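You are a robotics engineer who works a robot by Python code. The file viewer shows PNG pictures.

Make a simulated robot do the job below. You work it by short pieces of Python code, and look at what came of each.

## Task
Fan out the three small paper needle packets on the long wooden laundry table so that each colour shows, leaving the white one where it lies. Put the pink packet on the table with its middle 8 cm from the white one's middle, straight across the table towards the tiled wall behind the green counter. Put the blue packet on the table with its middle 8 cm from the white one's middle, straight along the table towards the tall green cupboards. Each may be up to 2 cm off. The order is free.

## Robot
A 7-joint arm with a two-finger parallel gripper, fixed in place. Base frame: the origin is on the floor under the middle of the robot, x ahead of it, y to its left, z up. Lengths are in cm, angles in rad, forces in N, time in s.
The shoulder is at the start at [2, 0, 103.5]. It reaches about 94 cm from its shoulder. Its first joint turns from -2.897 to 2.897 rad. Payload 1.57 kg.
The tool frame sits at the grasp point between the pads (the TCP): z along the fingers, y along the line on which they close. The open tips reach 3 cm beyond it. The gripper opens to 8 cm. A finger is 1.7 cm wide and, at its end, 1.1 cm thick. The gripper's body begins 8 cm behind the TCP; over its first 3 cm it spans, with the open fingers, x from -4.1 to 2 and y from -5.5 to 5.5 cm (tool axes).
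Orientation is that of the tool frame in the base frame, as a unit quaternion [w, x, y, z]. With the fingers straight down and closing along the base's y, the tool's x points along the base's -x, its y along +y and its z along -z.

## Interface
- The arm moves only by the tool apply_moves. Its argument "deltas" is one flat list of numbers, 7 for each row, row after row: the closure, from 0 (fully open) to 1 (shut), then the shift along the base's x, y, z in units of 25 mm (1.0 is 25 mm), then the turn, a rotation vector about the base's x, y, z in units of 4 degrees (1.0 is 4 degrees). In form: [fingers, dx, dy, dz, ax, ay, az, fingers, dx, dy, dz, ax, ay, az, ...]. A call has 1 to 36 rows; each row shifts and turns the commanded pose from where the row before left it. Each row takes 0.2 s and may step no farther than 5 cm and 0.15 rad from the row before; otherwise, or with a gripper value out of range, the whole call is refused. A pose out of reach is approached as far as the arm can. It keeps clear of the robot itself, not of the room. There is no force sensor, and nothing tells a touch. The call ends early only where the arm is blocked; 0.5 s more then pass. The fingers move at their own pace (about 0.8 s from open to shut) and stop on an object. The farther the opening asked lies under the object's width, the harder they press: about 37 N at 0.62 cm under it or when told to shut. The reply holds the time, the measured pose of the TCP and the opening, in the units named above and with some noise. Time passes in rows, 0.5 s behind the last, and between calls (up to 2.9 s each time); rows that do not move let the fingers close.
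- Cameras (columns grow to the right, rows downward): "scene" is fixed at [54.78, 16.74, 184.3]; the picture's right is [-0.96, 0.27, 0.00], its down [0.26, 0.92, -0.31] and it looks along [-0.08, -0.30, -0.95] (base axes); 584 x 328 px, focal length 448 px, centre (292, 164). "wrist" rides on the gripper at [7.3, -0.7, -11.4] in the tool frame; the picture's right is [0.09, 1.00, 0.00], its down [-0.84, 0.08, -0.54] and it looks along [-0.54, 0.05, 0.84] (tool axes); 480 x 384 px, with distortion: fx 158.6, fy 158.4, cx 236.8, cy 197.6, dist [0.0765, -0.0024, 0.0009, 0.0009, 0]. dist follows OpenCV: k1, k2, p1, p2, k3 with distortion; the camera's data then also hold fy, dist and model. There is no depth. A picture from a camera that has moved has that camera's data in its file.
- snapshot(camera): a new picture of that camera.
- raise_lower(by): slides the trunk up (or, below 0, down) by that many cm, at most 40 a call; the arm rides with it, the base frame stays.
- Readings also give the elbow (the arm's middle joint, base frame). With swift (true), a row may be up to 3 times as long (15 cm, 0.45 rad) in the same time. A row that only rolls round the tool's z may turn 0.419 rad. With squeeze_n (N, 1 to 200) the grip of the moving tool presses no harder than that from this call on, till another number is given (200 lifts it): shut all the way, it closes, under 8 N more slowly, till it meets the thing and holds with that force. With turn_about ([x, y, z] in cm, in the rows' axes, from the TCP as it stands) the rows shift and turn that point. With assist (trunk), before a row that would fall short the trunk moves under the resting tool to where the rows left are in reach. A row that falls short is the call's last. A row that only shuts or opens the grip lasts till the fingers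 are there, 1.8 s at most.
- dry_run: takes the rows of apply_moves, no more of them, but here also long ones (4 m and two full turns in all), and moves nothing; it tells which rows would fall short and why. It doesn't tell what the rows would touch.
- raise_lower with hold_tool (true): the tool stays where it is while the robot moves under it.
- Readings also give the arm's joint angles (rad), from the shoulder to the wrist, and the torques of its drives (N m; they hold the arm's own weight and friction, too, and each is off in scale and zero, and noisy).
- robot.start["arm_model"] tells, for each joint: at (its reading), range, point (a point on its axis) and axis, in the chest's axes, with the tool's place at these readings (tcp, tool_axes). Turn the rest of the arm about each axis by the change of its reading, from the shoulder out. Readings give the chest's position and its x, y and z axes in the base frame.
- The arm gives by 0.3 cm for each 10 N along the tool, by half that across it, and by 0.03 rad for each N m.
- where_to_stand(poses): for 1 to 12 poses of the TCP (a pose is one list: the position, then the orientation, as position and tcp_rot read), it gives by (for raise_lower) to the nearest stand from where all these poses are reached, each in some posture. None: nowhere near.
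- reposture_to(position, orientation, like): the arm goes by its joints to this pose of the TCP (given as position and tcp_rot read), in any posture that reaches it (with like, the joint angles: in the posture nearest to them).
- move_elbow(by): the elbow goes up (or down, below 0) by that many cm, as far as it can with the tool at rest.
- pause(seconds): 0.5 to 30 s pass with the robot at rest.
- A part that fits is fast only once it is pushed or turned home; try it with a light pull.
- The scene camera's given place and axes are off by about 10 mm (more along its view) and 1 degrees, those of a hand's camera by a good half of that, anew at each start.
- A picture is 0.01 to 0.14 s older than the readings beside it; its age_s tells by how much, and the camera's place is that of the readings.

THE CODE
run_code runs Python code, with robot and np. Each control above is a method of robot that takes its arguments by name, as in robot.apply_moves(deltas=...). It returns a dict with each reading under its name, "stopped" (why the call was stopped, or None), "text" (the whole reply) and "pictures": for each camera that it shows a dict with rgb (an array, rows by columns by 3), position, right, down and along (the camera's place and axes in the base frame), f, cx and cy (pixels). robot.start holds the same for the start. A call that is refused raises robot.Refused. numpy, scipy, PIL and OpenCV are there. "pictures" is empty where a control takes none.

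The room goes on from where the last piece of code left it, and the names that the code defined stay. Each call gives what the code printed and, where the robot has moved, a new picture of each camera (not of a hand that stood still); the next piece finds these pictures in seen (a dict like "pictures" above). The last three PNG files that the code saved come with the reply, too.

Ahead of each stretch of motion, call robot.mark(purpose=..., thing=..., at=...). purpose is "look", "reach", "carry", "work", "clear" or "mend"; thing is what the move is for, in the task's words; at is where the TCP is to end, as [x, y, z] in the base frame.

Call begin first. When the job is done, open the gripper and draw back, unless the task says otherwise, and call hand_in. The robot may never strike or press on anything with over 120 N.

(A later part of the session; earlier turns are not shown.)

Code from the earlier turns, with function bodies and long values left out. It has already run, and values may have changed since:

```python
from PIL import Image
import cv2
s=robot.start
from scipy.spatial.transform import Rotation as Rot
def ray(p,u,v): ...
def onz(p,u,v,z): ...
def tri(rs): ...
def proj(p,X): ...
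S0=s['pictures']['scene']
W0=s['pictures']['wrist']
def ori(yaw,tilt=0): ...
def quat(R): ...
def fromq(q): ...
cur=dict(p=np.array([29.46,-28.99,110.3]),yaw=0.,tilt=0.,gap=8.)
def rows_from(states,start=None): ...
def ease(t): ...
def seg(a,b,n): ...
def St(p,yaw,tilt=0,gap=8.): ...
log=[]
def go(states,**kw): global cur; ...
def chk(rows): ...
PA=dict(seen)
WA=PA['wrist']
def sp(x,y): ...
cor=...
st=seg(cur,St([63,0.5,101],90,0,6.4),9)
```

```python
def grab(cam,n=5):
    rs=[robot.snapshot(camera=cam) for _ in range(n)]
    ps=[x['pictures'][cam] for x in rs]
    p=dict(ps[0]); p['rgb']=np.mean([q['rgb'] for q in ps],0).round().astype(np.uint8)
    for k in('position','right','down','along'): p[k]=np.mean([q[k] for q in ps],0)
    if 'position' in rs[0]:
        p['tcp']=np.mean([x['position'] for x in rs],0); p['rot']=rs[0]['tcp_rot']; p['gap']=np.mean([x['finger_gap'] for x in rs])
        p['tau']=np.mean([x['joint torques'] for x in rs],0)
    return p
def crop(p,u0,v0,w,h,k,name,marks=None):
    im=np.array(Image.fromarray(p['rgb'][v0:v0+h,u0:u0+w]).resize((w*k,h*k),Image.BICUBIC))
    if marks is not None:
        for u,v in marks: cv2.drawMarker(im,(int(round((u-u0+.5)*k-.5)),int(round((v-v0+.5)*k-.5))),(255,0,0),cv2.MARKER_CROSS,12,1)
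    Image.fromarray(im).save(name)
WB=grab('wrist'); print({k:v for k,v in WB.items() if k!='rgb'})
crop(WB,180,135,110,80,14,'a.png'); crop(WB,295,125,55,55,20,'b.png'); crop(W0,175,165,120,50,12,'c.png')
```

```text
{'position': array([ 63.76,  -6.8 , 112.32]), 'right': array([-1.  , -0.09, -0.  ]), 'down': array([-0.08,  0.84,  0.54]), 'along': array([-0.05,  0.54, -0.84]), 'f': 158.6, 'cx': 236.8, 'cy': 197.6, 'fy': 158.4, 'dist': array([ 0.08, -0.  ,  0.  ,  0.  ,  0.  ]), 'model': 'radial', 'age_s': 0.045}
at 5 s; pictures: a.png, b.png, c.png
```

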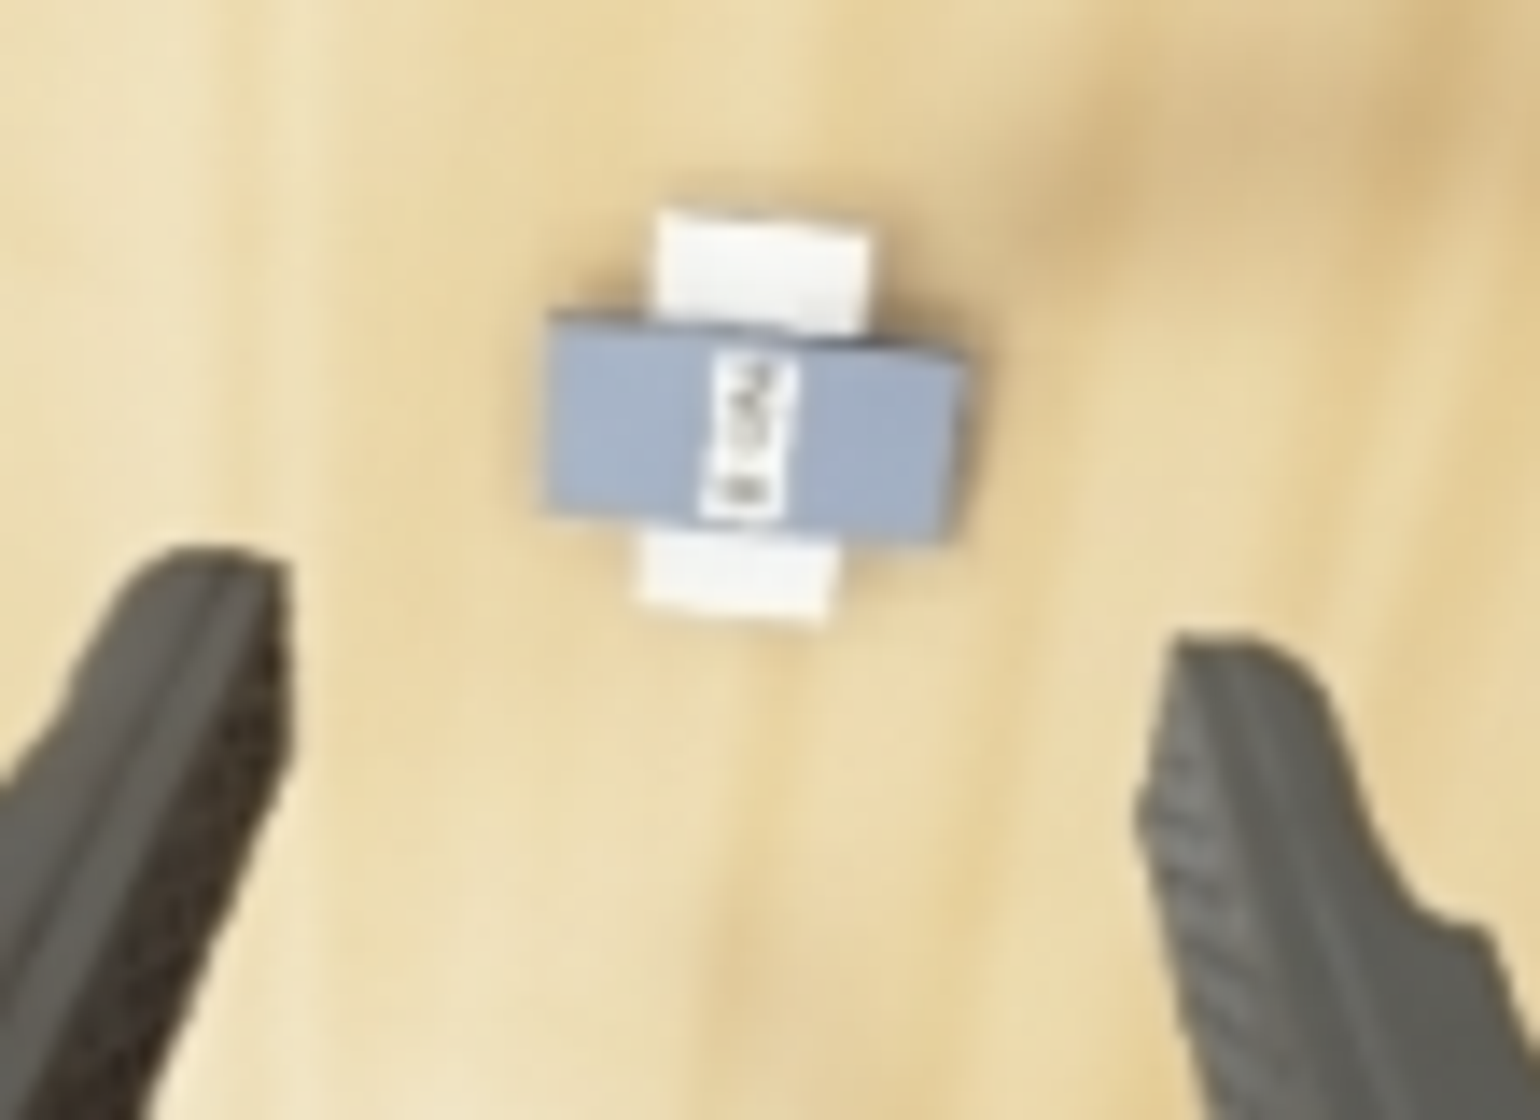

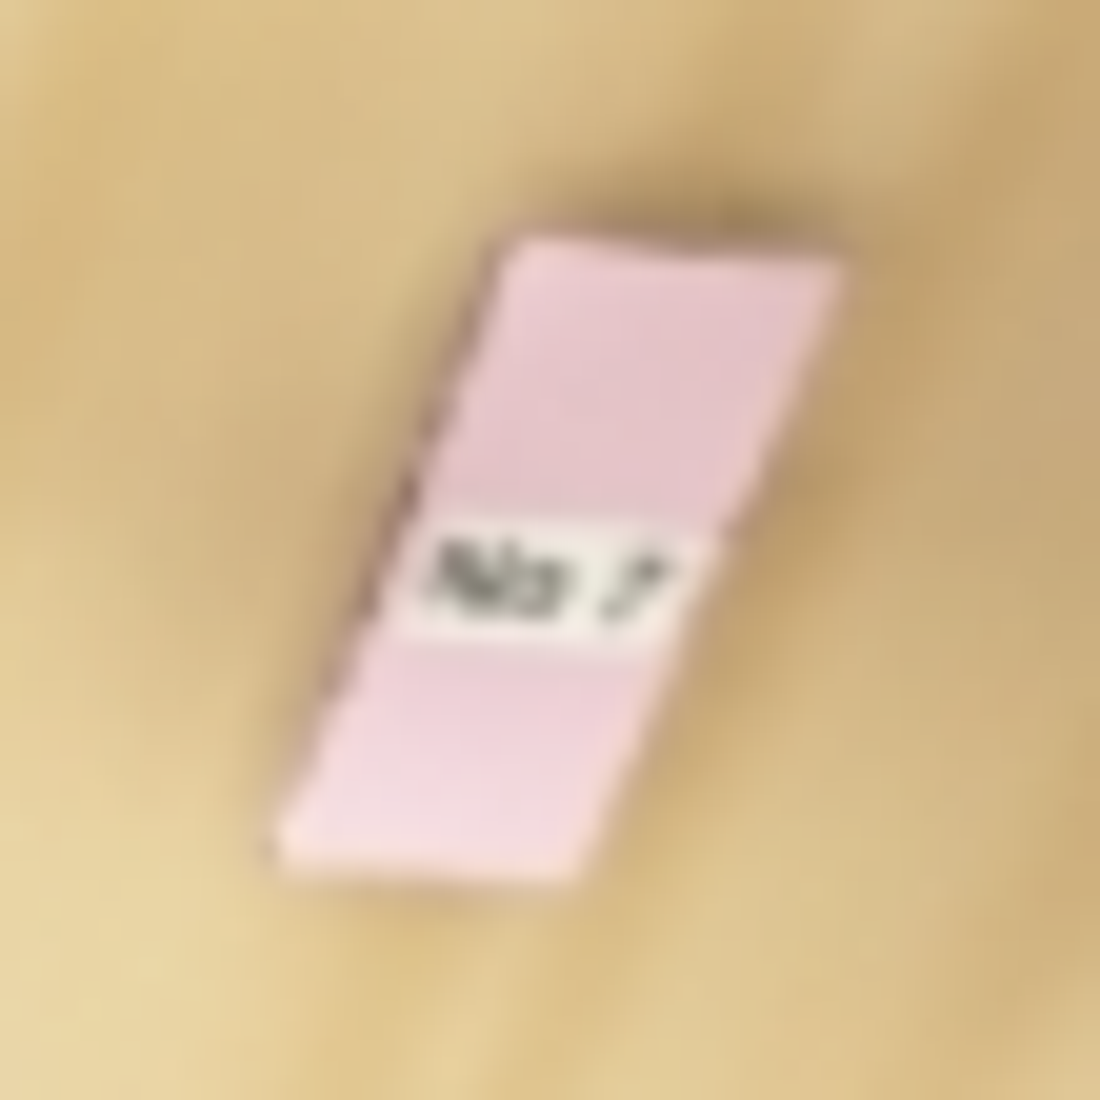

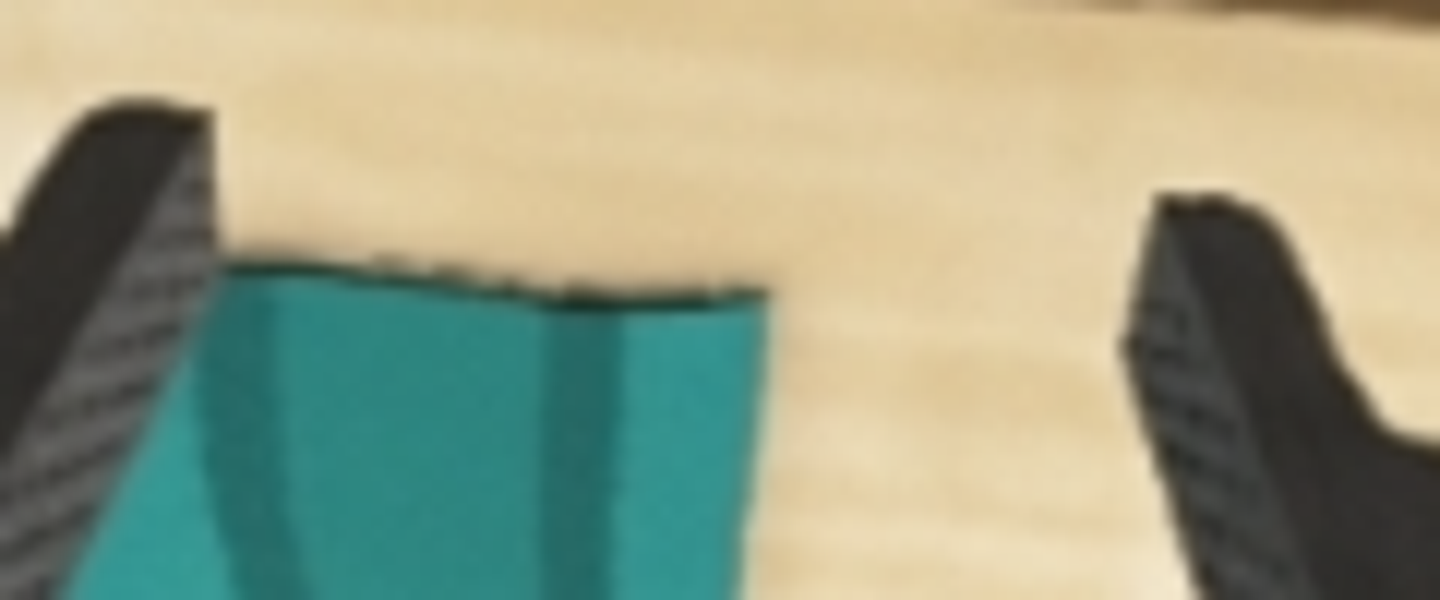

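```python
from scipy.optimize import least_squares
def cp(u0,v0,k): return lambda x,y:(u0+(x+.5)/k-.5,v0+(y+.5)/k-.5)
# nominal mount
def camR(p): return np.stack([p['right'],p['down'],p['along']],1)
Rt0=fromq(s['tcp_rot']).as_matrix()
Rm=Rt0.T@camR(W0); tm=Rt0.T@(W0['position']-np.array(s['position'])); print(Rm.round(3),tm)
for rr,p in((log[0],WA),(log[1],WB)):
    Rt=fromq(rr['tcp_rot']).as_matrix(); print(Rt.T@(p['position']-np.array(rr['position'])))
toolcam=dict(W0); toolcam.update(position=tm,right=Rm[:,0],down=Rm[:,1],along=Rm[:,2])
f=cp(180,135,14); g=cp(175,165,12)
tips=[((1,-1,6.41),f(288,563)),((-1,-1,6.41),f(293,760)),((1,1,6.41),f(1175,635)),((-1,1,6.41),f(1135,815)),((1,-1,8),g(213,110)),((1,1,8),g(1158,195)),((-1,1,8),g(1120,345))]
for (a,b,gp),uv in tips: print(np.array(uv),proj(toolcam,[a*.85,b*gp/2,3])[0])
# corner order: (+x,-y),(-x,-y),(-x,+y),(+x,+y)
h=cp(295,125,20); a_=cp(210,100,20)
obs=[(S0,'s','pink',[sp(*q) for q in cor['pink']]),(S0,'s','blue',[sp(*q) for q in cor['blue']]),(S0,'s','white',[sp(*q) for q in cor['white']]),
 (WB,'w','blue',[f(546,322),f(968,358),f(948,548),f(540,514)]),(WB,'w','white',[f(657,209),f(875,229),f(830,626),f(634,605)]),
 (WB,'w','pink',[h(510,232),h(853,262),h(580,895),h(263,872)]),
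 (WA,'w','pink',[a_(868,308),a_(1048,212),a_(1238,497),a_(1058,578)]),
 (WA,'w','blue',[a_(175,935),a_(405,830),a_(510,912),a_(275,1018)]),
]
def fix(p,d):
    q=dict(p); R=camR(p); R2=R@Rot.from_rotvec(d[3:]).as_matrix()
    q.update(position=np.array(p['position'])+R@d[:3],right=R2[:,0],down=R2[:,1],along=R2[:,2]); return q
def corners(x,k):
    i=dict(pink=0,blue=1,white=2)[k]; cx,cy,an=x[12+3*i:15+3*i]; L,Wd,zt,th=x[21:25]
    hx,hy=(L/2,Wd/2) if k=='blue' else (Wd/2,L/2)
    P=np.array([[hx,-hy,0],[-hx,-hy,0],[-hx,hy,0],[hx,hy,0]])
    return Rot.from_euler('z',an).apply(P)+[cx,cy,zt+th*(2 if k=='blue' else 1)]
def res(x):
    o=[]
    for p,t,k,uv in obs:
        q=fix(p,x[:6] if t=='w' else x[6:12]); o+=list(((proj(q,corners(x,k))-np.array(uv))/0.35).ravel())
    q=fix(toolcam,x[:6])
    for (a,b,gp),uv in tips: o+=list((proj(q,[a*x[25],b*gp/2,x[26]])[0]-uv)/0.4)
    o+=list(x[:3]/.4)+list(x[3:6]/.008)+list(x[6:9]/np.array([.7,.7,1.2]))+list(x[9:12]/.014)
    o+=[(x[24]-.3)/.15,(x[25]-.85)/.15,(x[26]-3)/.05]
    return np.array(o)
x0=np.r_[np.zeros(12),50.8,-2.3,0,63,.5,0,63,.5,0,4.4,2.2,90.6,.3,.85,3]
def solve():
    global X
    so=least_squares(res,x0); X=so.x; sd=np.sqrt(np.diag(np.linalg.inv(so.jac.T@so.jac)))
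    print('rms',np.sqrt(np.mean(so.fun**2)))
    print('wrist',X[:3],np.degrees(X[3:6]),'scene',X[6:9],np.degrees(X[9:12]))
    for i,k in enumerate(('pink','blue','white')): print(k,X[12+3*i:14+3*i],np.degrees(X[14+3*i]).round(1),sd[12+3*i:14+3*i])
    print('L,W,ztable,thick,tipx,tipz',X[21:],sd[21:])
solve()
```

```text
[[ 0.09 -0.84 -0.54]
 [ 1.    0.08  0.05]
 [-0.   -0.54  0.84]] [  7.35  -0.67 -11.26]
[  7.34  -0.54 -11.38]
[  7.36  -0.63 -11.43]
[200.11 174.75] [204.28 171.71]
[200.46 188.82] [204.59 187.08]
[263.46 179.89] [269.77 177.38]
[260.61 192.75] [266.36 192.13]
[192.29 173.71] [195.89 170.94]
[271.04 180.79] [277.78 178.04]
[267.88 193.29] [273.91 192.74]
rms 0.6464992144613865
wrist [ 0.63  0.04 -0.57] [ 0.56 -0.37  0.1 ] scene [-0.04  0.29  0.79] [-0.6   0.17  0.33]
pink [50.86 -1.25] -0.4 [0.07 0.05]
blue [63.08  1.44] 0.3 [0.03 0.04]
white [63.11  1.44] -0.3 [0.03 0.03]
L,W,ztable,thick,tipx,tipz [ 4.41  2.21 89.96  0.25  0.78  2.99] [0.03 0.02 0.1  0.07 0.02 0.05]
at 5 s; pictures: none, as the robot has not moved
```

```python
robot.mark(purpose="reach",thing="the blue packet",at=[63.0,1.4,93.2])
r=go(seg(cur,St([63.0,1.4,95.3],90,0,5.6),4))
WC=grab('wrist')
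q=fix(WC,X[:6])
crop(WC,185,140,100,80,14,'a.png',np.r_[proj(q,corners(X,'blue')),proj(q,corners(X,'white'))])
uv=proj(q,corners(X,'pink')); print(uv)
crop(WC,325,140,70,70,16,'b.png',uv)
print(WC['position'])
```

```text
time_s: 6.2
position: [62.95, 1.27, 95.27]
tcp_rot: [0.0, -0.707, 0.707, 0.001]
finger_gap: 5.59
joint angles: [0.002, 0.749, 0.042, 1.203, -0.031, 1.19, -1.531]
joint torques: [0.17, -18.79, 0.53, -7.61, -0.02, 0.09, -0.06]
elbow: [28.89, 0.25, 127.41]
joints allow a turn about the tool's z of: [5.061, -1.745]
trunk travel left (down, up): [-5.0, 6.5]
chest position: [0.06, -0.01, 103.52]
chest axes: [[1.0, 0.0, 0.0], [0.0, 1.0, 0.0], [0.0, 0.0, 1.0]]
cmd {'p': array([63. ,  1.4, 95.3]), 'yaw': 90.0, 'tilt': 0.0, 'gap': 5.6}
[[348.39 138.89]
 [371.71 140.37]
 [348.82 181.1 ]
 [329.03 179.57]]
[ 63.68  -5.93 106.62]
at 6 s; pictures: scene, wrist, a.png, b.png
```

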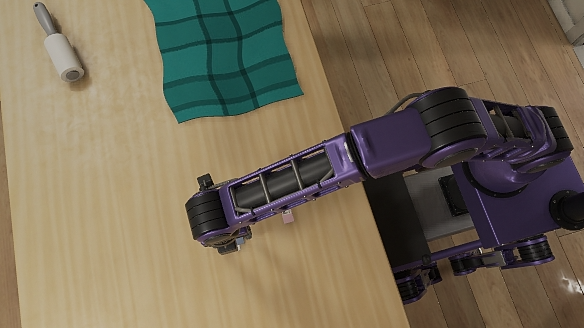

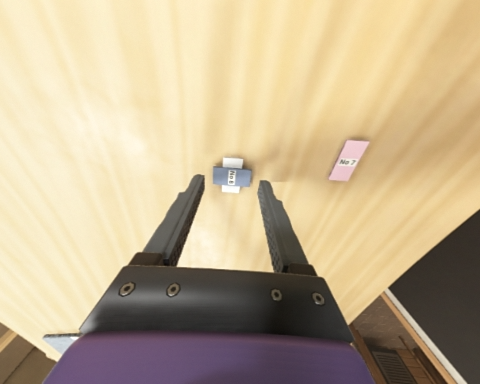

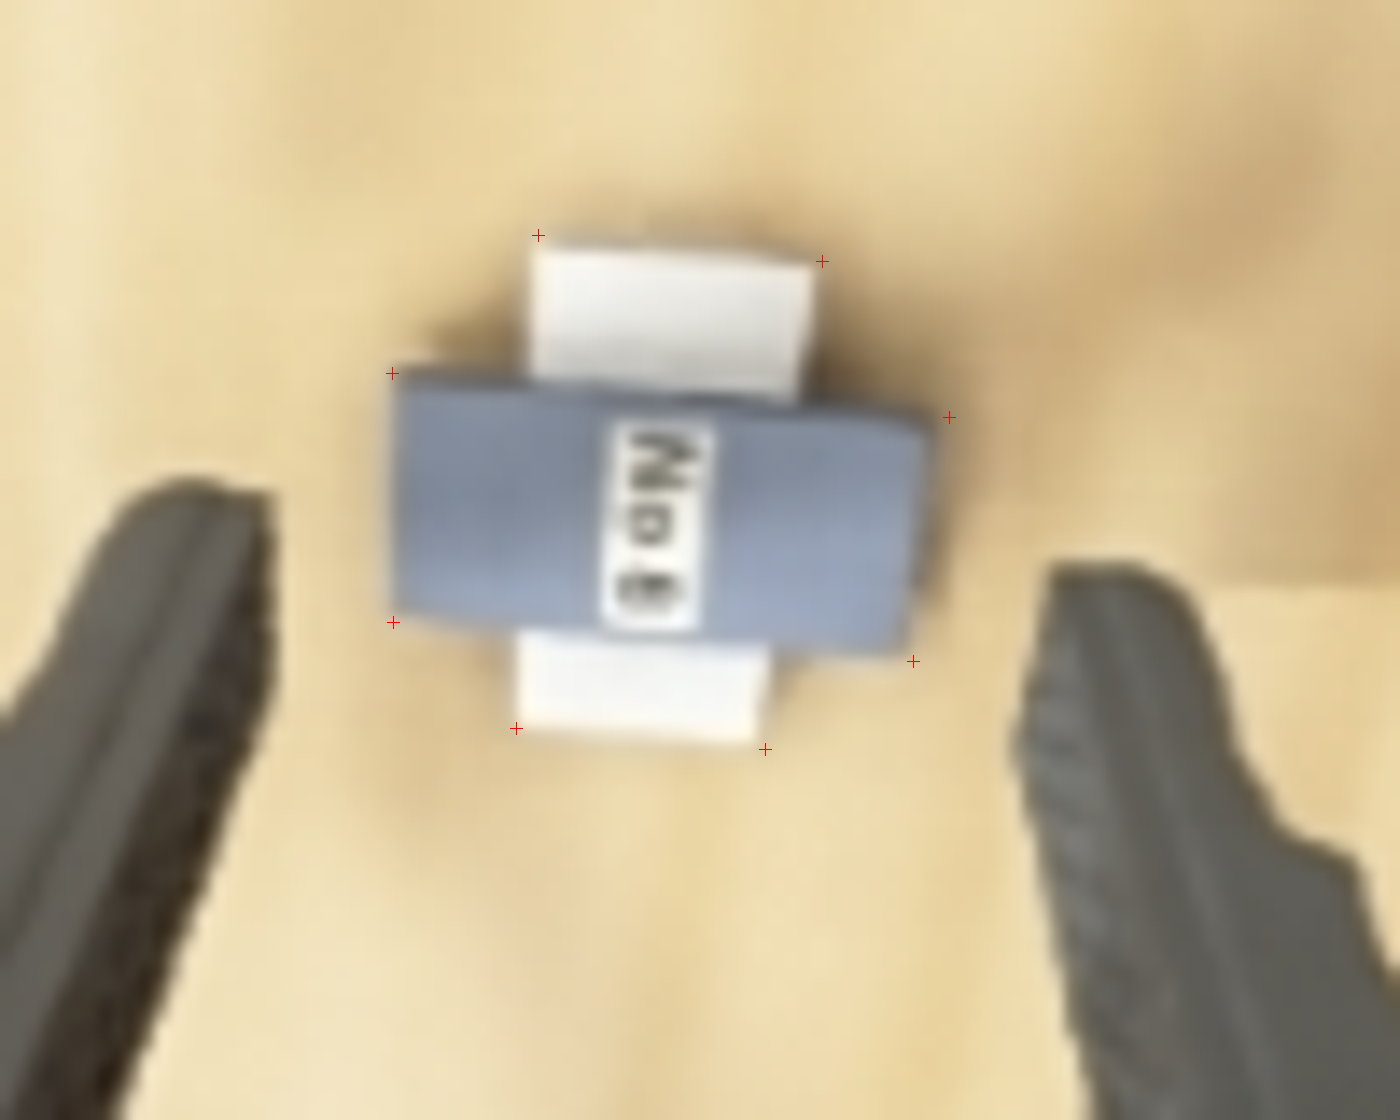

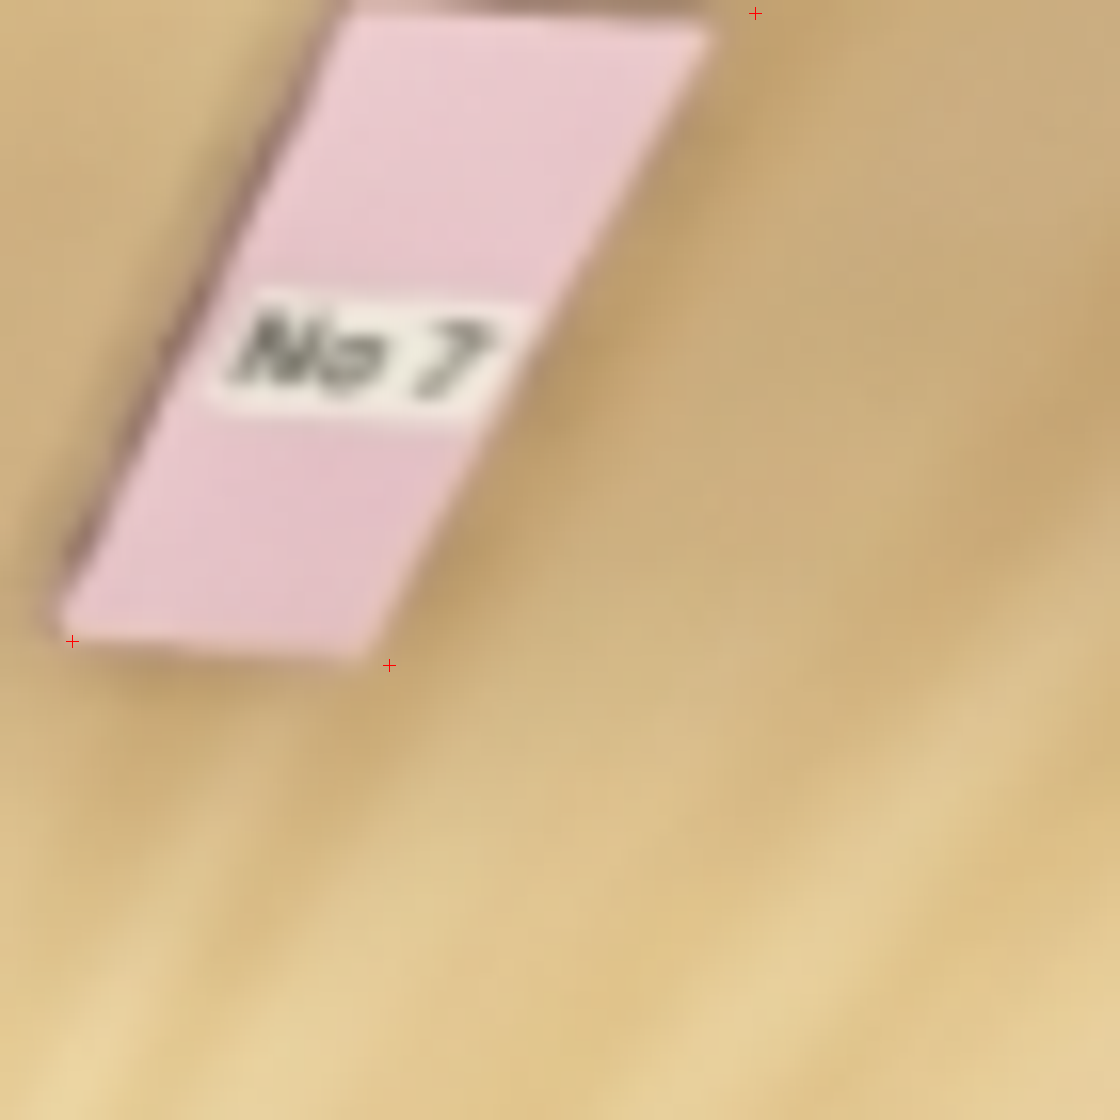

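```python
rs=[robot.snapshot(camera='wrist') for _ in range(4)]
print(rs[0].keys(), rs[0]['text']); print(np.array([x['pictures']['wrist']['position'] for x in rs]))
f2=cp(185,140,14); h2=cp(325,140,16)
obs.append((WC,'w','blue',[f2(392,381),f2(935,424),f2(905,660),f2(392,612)]))
obs.append((WC,'w','white',[f2(531,245),f2(817,265),f2(757,746),f2(514,729)]))
obs.append((WC,'w','pink',[h2(350,2),h2(722,26),h2(366,664),h2(48,635)]))
tips+=[((1,-1,5.6),f2(274,494)),((-1,-1,5.6),f2(277,685)),((1,1,5.6),f2(1053,565)),((-1,1,5.6),f2(1011,745))]
toolcam['position']=np.array([7.33,-0.66,-11.38])
views=[WA,WB,WC]
def res(x):
    o=[]
    for p,t,k,uv in obs:
        q=fix(p,x[:6] if t=='w' else x[6:12])
        for j,vw in enumerate(views):
            if p is vw: q=fix(q,x[27+6*j:33+6*j])
        o+=list(((proj(q,corners(x,k))-np.array(uv))/0.35).ravel())
    q=fix(toolcam,x[:6])
    for (a,b,gp),uv in tips: o+=list((proj(q,[a*x[25],b*gp/2,x[26]])[0]-uv)/0.4)
    o+=list(x[:3]/.4)+list(x[3:6]/.008)+list(x[6:9]/np.array([.7,.7,1.2]))+list(x[9:12]/.014)
    o+=[(x[24]-.3)/.15,(x[25]-.85)/.15,(x[26]-3)/.05]
    for j in range(len(views)): o+=list(x[27+6*j:30+6*j]/.04)+list(x[30+6*j:33+6*j]/.002)
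    return np.array(o)
x0=np.r_[X[:27],np.zeros(6*len(views))]
solve()
for p,t,k,uv in obs:
    q=fix(p,X[:6] if t=='w' else X[6:12]); print(t,k,(proj(q,corners(X,k))-np.array(uv)).ravel())
q=fix(toolcam,X[:6])
print(np.array([(proj(q,[a*X[25],b*gp/2,X[26]])[0]-uv) for (a,b,gp),uv in tips]).T)
```

```text
dict_keys(['stopped', 'text', 'taken', 'pictures']) taken
[[ 63.68  -5.93 106.62]
 [ 63.68  -5.93 106.62]
 [ 63.68  -5.93 106.62]
 [ 63.68  -5.93 106.62]]
rms 0.6274424746552268
wrist [ 0.56 -0.05 -0.48] [ 0.56 -0.18  0.04] scene [-0.05  0.3   0.73] [-0.64  0.17  0.16]
pink [50.85 -1.2 ] -0.3 [0.07 0.07]
blue [63.11  1.54] 0.3 [0.05 0.07]
white [63.15  1.53] -0.0 [0.05 0.06]
L,W,ztable,thick,tipx,tipz [ 4.4   2.21 89.74  0.21  0.78  2.98 -0.   -0.02 -0.01  0.    0.   -0.   -0.01  0.01  0.03 -0.   -0.    0.    0.01  0.01 -0.04 -0.    0.    0.  ] [0.03 0.02 0.11 0.06 0.01 0.05 0.04 0.04 0.04 0.   0.   0.   0.04 0.04 0.04 0.   0.   0.   0.04 0.04 0.04 0.   0.   0.  ]
s pink [ 0.02  0.22  0.1   0.01 -0.01 -0.05  0.03 -0.1 ]
s blue [ 0.47  0.5  -0.08  0.04 -0.38 -0.2  -0.13  0.01]
s white [ 0.08 -0.19 -0.14 -0.14  0.06  0.12 -0.03 -0.19]
w blue [-0.34 -0.08 -0.18 -0.   -0.6   0.43 -0.22  0.46]
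w white [-0.34  0.47 -0.44  0.52 -0.28  0.13 -0.24  0.42]
w pink [-0.61  0.84 -0.98  0.58 -1.01  0.23 -0.06  0.19]
w pink [-0.35 -0.58  0.2  -0.73 -0.27 -0.88 -0.26 -0.95]
w blue [-0.36 -0.46  0.51 -0.68  0.29 -0.26 -0.15 -0.54]
w blue [ 0.01 -0.28  0.48 -0.11  0.11  0.25 -0.01  0.83]
w white [ 0.27 -0.17 -0.02  0.24  0.33  0.33 -0.01  0.13]
w pink [ 0.79 -0.09  0.53 -0.11  0.36  0.19  0.67  0.5 ]
[[ 0.09  0.22 -0.18  0.03 -0.18 -0.05  0.08  0.17  0.24 -0.39  0.15]
 [-0.15 -0.62  0.1   0.31  0.17 -0.17  0.36  0.14  0.06 -0.22  0.02]]
at 6 s; pictures: none, as the robot has not moved
```

```python
r=go(seg(cur,St([63.1,1.53,92.85],90,0,5.6),4))
WD=grab('wrist')
q=fix(WD,X[:6])
crop(WD,185,140,100,80,14,'a.png',np.r_[proj(q,corners(X,'blue')),proj(q,corners(X,'white'))])
uv=proj(q,corners(X,'pink')); print(uv)
crop(WD,335,138,70,70,16,'b.png',uv)
print(WD['position'])
```

```text
time_s: 7.2
position: [63.06, 1.5, 93.02]
tcp_rot: [0.0, -0.707, 0.707, 0.0]
finger_gap: 5.58
joint angles: [0.0, 0.777, 0.044, 1.222, -0.033, 1.143, -1.527]
joint torques: [0.39, -16.11, 0.98, -5.1, 0.02, 0.14, -0.05]
elbow: [29.99, 0.24, 126.75]
joints allow a turn about the tool's z of: [5.061, -1.745]
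trunk travel left (down, up): [-5.0, 6.5]
chest position: [0.04, -0.01, 103.53]
chest axes: [[1.0, 0.0, 0.0003], [0.0, 1.0, 0.0], [-0.0003, 0.0, 1.0]]
cmd {'p': array([63.1 ,  1.53, 92.85]), 'yaw': 90.0, 'tilt': 0.0, 'gap': 5.6}
[[364.59 141.92]
 [391.41 143.6 ]
 [362.62 188.49]
 [340.37 186.73]]
[ 63.74  -5.66 104.41]
at 7 s; pictures: scene, wrist, a.png, b.png
```

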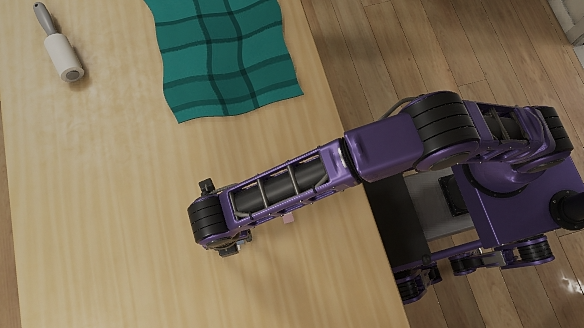

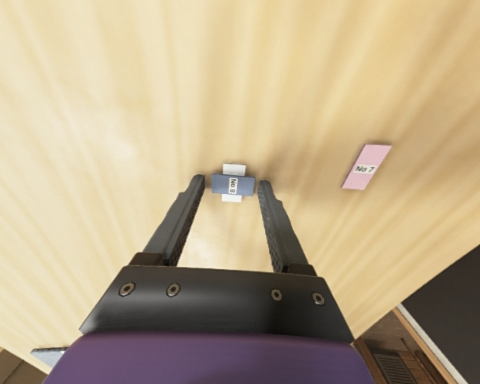

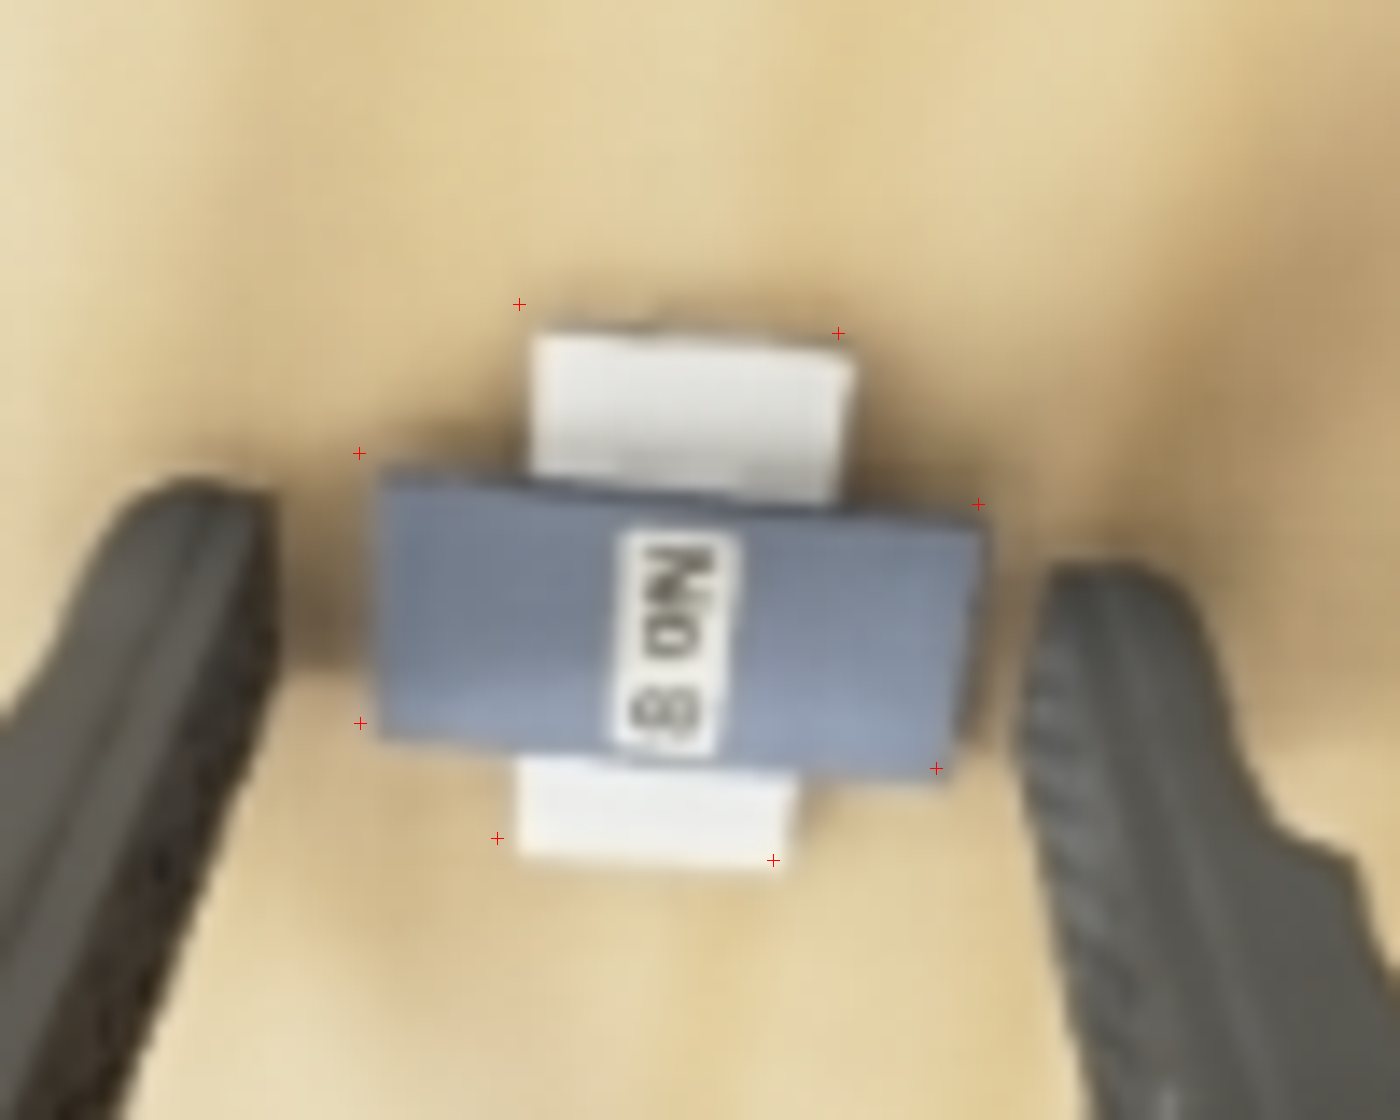

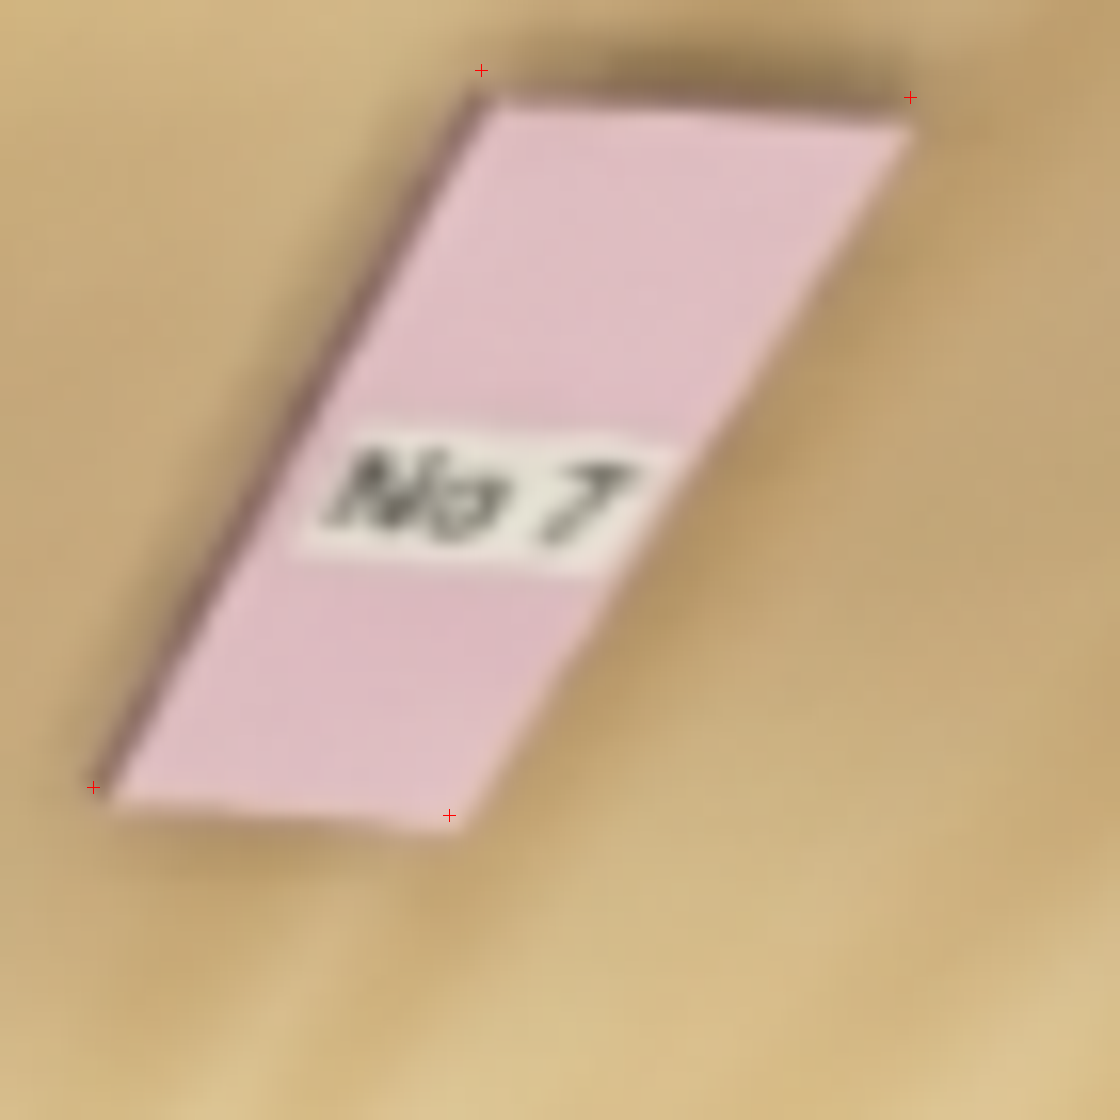

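```python
r=go([St([63.02,1.5,93.1],90,0,5.6),St([63.02,1.5,93.1],90,0,0)],squeeze_n=8)
WE=grab('wrist',3)
crop(WE,185,140,100,80,14,'a.png')
print(WE['position'])
```

```text
time_s: 8.5
position: [63.08, 1.42, 92.9]
tcp_rot: [0.0, -0.707, 0.707, 0.001]
finger_gap: 4.36
joint angles: [0.003, 0.773, 0.044, 1.227, -0.033, 1.141, -1.529]
joint torques: [0.06, -19.17, 0.83, -7.09, 0.0, -0.01, -0.04]
elbow: [29.58, 0.13, 127.04]
joints allow a turn about the tool's z of: [5.061, -1.745]
trunk travel left (down, up): [-5.0, 6.5]
chest position: [0.06, -0.01, 103.52]
chest axes: [[1.0, 0.0, 0.0], [0.0, 1.0, 0.0], [0.0, 0.0, 1.0]]
cmd {'p': array([63.02,  1.5 , 93.1 ]), 'yaw': 90.0, 'tilt': 0.0, 'gap': 0.0}
[ 63.81  -5.85 104.47]
at 9 s; pictures: scene, wrist, a.png
```

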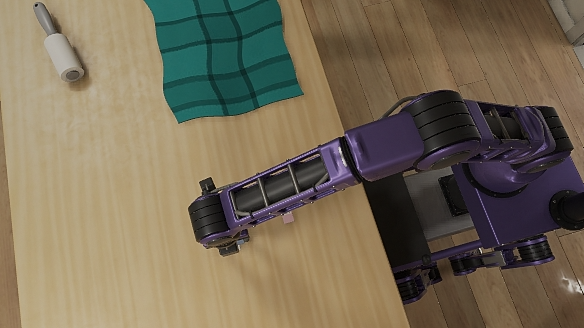

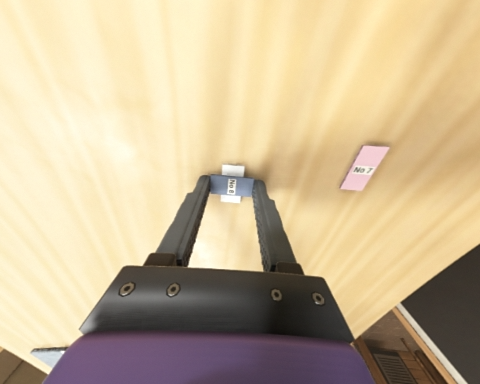

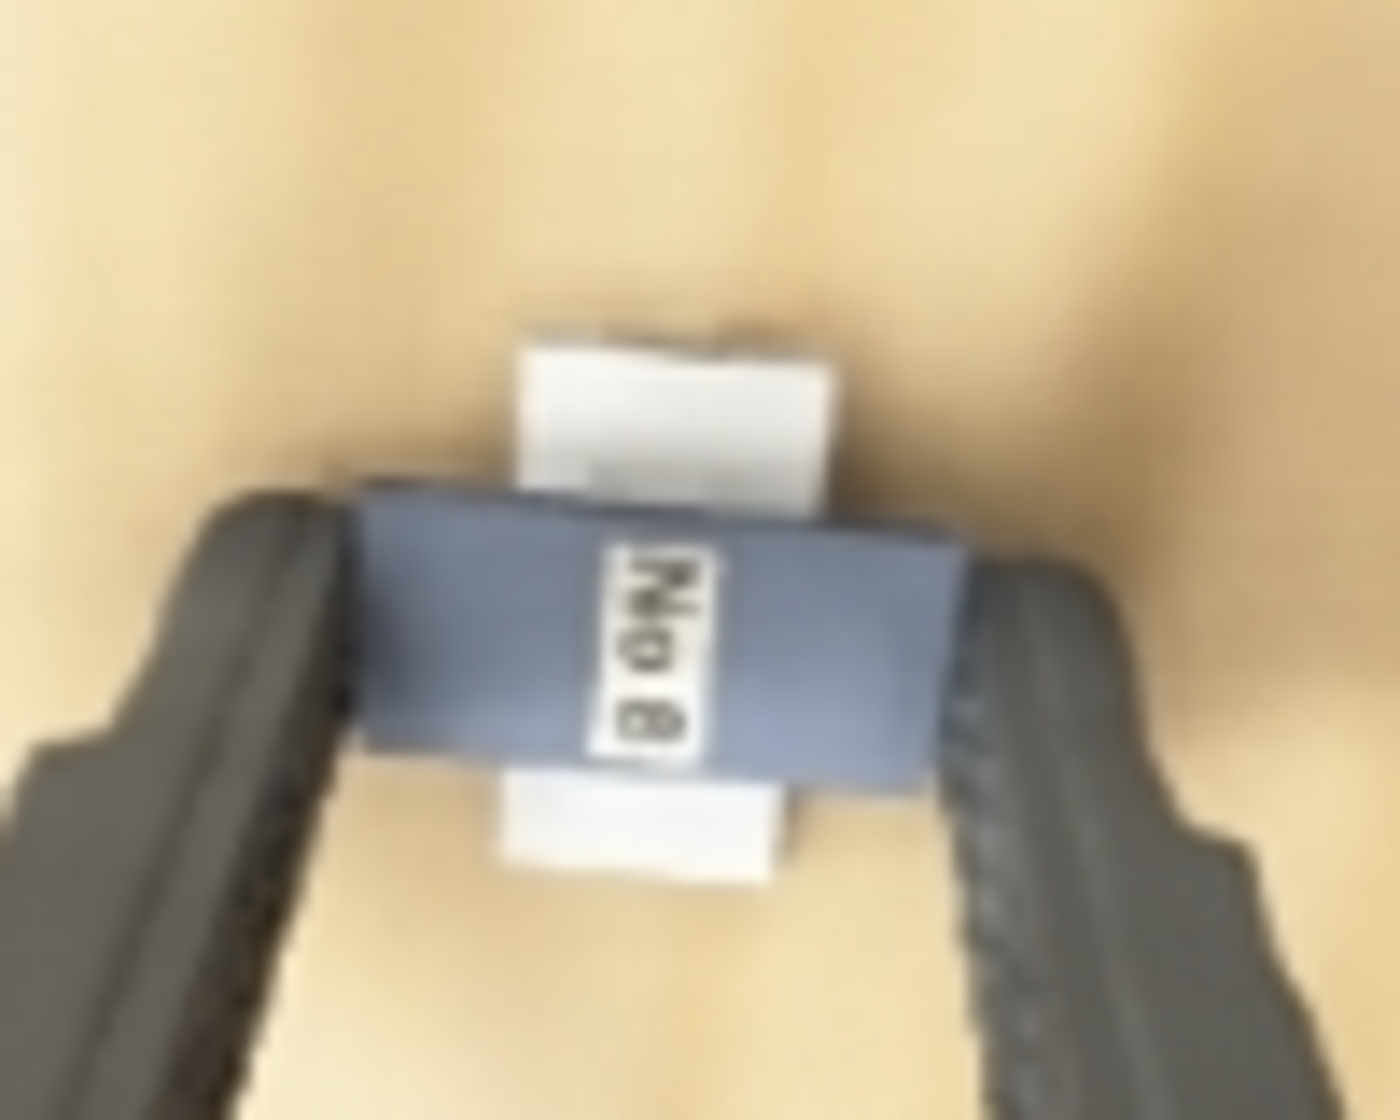

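```python
robot.mark(purpose="carry",thing="the blue packet",at=[63.05,-6.5,93.03])
pts=[(1.5,93.6),(1.4,94.8),(0.3,95.9),(-2.5,96.3),(-5.2,95.8),(-6.35,94.7),(-6.5,93.7),(-6.5,93.2),(-6.5,93.03)]
r=go([St([63.03,y,z],90,0,0) for y,z in pts])
WF=grab('wrist',3)
crop(WF,175,150,120,110,11,'a.png')
print(WF['position'])
```

```text
time_s: 10.7
position: [62.98, -6.46, 92.91]
tcp_rot: [0.0, -0.707, 0.707, 0.001]
finger_gap: 4.33
joint angles: [0.131, 0.784, 0.044, 1.206, -0.033, 1.152, -1.658]
joint torques: [0.44, -18.85, 0.77, -6.85, 0.0, -0.08, -0.1]
elbow: [29.61, -3.65, 126.62]
joints allow a turn about the tool's z of: [5.236, -1.571]
trunk travel left (down, up): [-5.0, 6.5]
chest position: [0.06, -0.01, 103.52]
chest axes: [[1.0, 0.0, 0.0], [0.0, 1.0, 0.0], [0.0, 0.0, 1.0]]
cmd {'p': array([63.03, -6.5 , 93.03]), 'yaw': 90.0, 'tilt': 0.0, 'gap': 0.0}
[ 63.77 -13.68 104.4 ]
at 11 s; pictures: scene, wrist, a.png
```

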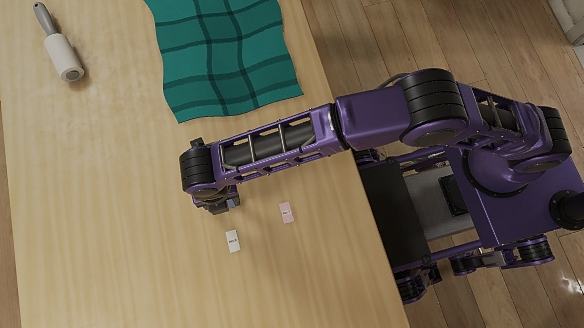

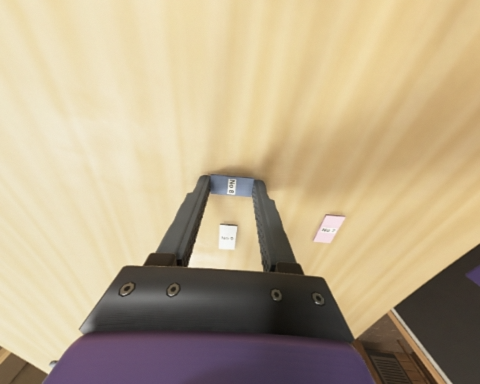

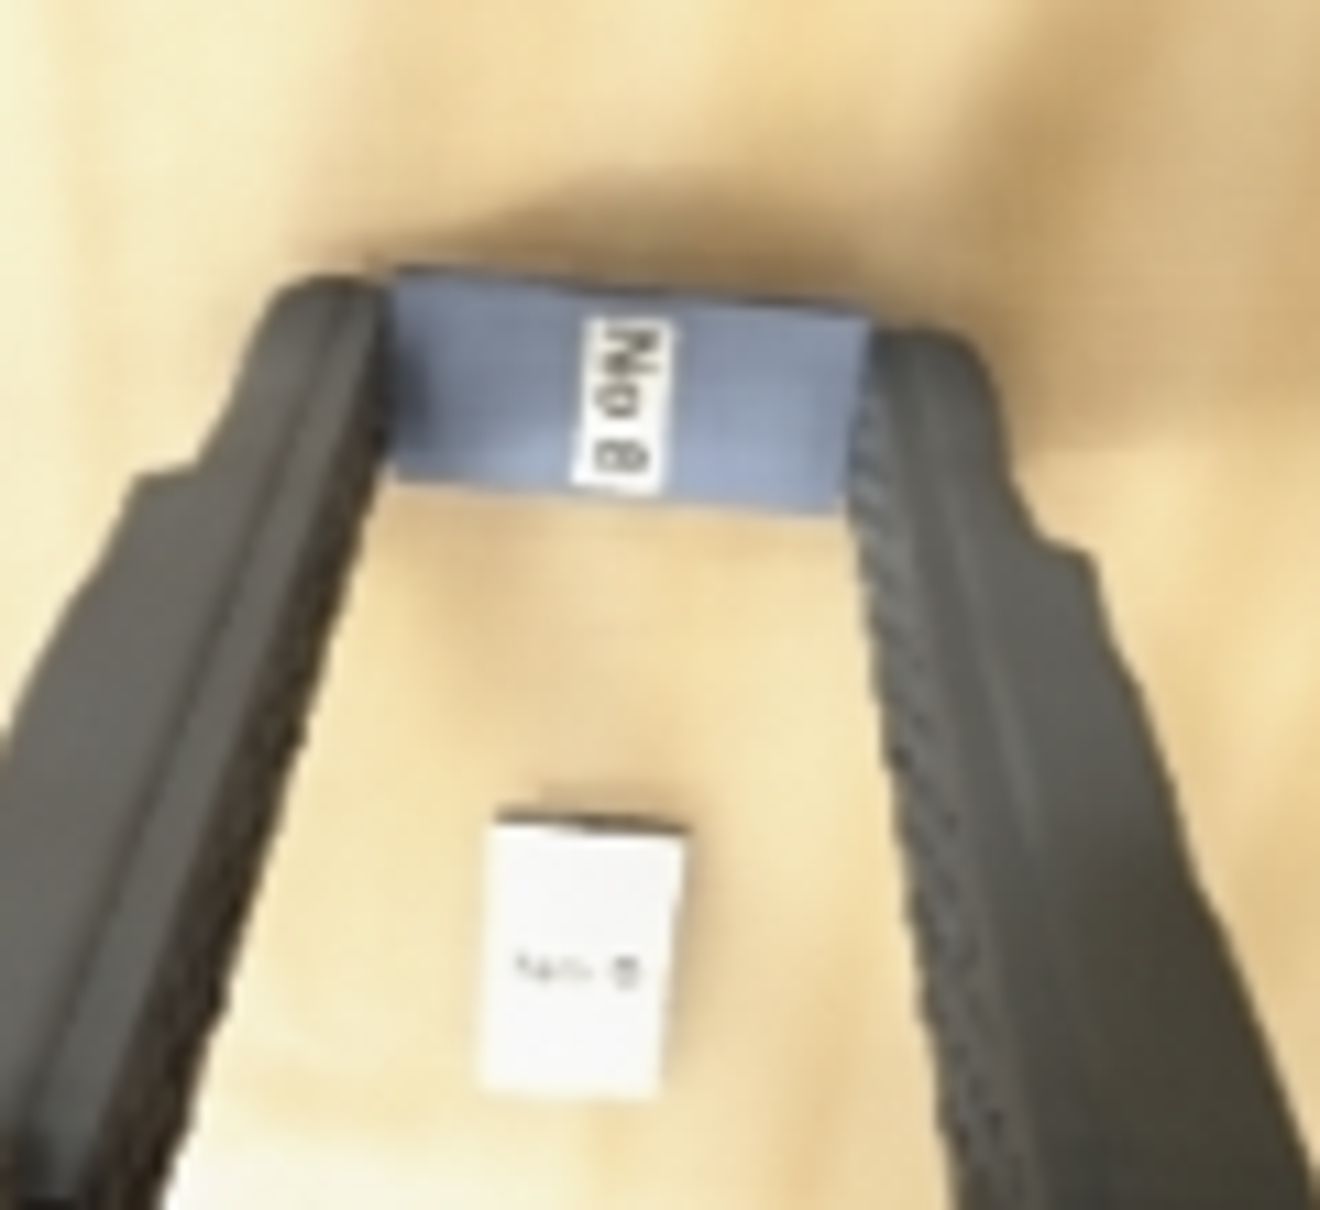

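```python
robot.mark(purpose="clear",thing="the blue packet",at=[63.0,-6.5,95.0])
r=go([St([63.03,-6.5,93.03],90,0,5.4),St([63.03,-6.5,93.6],90,0,5.4),St([63.0,-6.5,95.0],90,0,5.4)])
robot.mark(purpose="reach",thing="the pink packet",at=[50.8,-1.25,93.0])
pts=[(62.0,-6.1,96.2,5.4),(59.5,-5.0,96.9,4.9),(56.3,-3.6,97.0,4.4),(53.3,-2.3,96.6,3.9),(51.4,-1.5,95.7,3.5),(50.8,-1.25,94.8,3.5)]
r=go([St([x,y,z],90,0,g) for x,y,z,g in pts])
WG=grab('wrist',3)
q=fix(WG,X[:6])
crop(WG,185,140,100,80,14,'a.png',proj(q,corners(X,'pink')))
print(WG['position'])
```

```text
time_s: 11.9
position: [62.96, -6.59, 94.98]
tcp_rot: [0.0, -0.707, 0.707, 0.0]
finger_gap: 5.44
joint angles: [0.133, 0.764, 0.045, 1.183, -0.035, 1.194, -1.658]
joint torques: [0.38, -18.24, 0.9, -7.67, -0.02, 0.12, -0.03]
elbow: [29.06, -3.51, 126.76]
joints allow a turn about the tool's z of: [5.236, -1.571]
trunk travel left (down, up): [-5.0, 6.5]
chest position: [0.06, -0.01, 103.52]
chest axes: [[1.0, 0.0, 0.0], [0.0, 1.0, 0.0], [0.0, 0.0, 1.0]]
cmd {'p': array([63. , -6.5, 95. ]), 'yaw': 90.0, 'tilt': 0.0, 'gap': 5.4}
time_s: 13.6
position: [50.76, -1.06, 94.7]
tcp_rot: [0.0, -0.707, 0.707, 0.0]
finger_gap: 3.64
joint angles: [0.08, 0.429, 0.072, 1.765, -0.035, 0.948, -1.566]
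joint torques: [0.54, -13.76, 0.95, -7.08, 0.1, 0.12, -0.08]
elbow: [20.06, -1.3, 134.71]
joints allow a turn about the tool's z of: [5.411, -2.269]
trunk travel left (down, up): [-5.0, 6.5]
chest position: [0.05, -0.01, 103.52]
chest axes: [[1.0, 0.0, 0.0001], [0.0, 1.0, 0.0], [-0.0001, 0.0, 1.0]]
cmd {'p': array([50.8 , -1.25, 94.8 ]), 'yaw': 90.0, 'tilt': 0.0, 'gap': 3.5}
[ 51.42  -8.34 106.23]
at 14 s; pictures: scene, wrist, a.png
```

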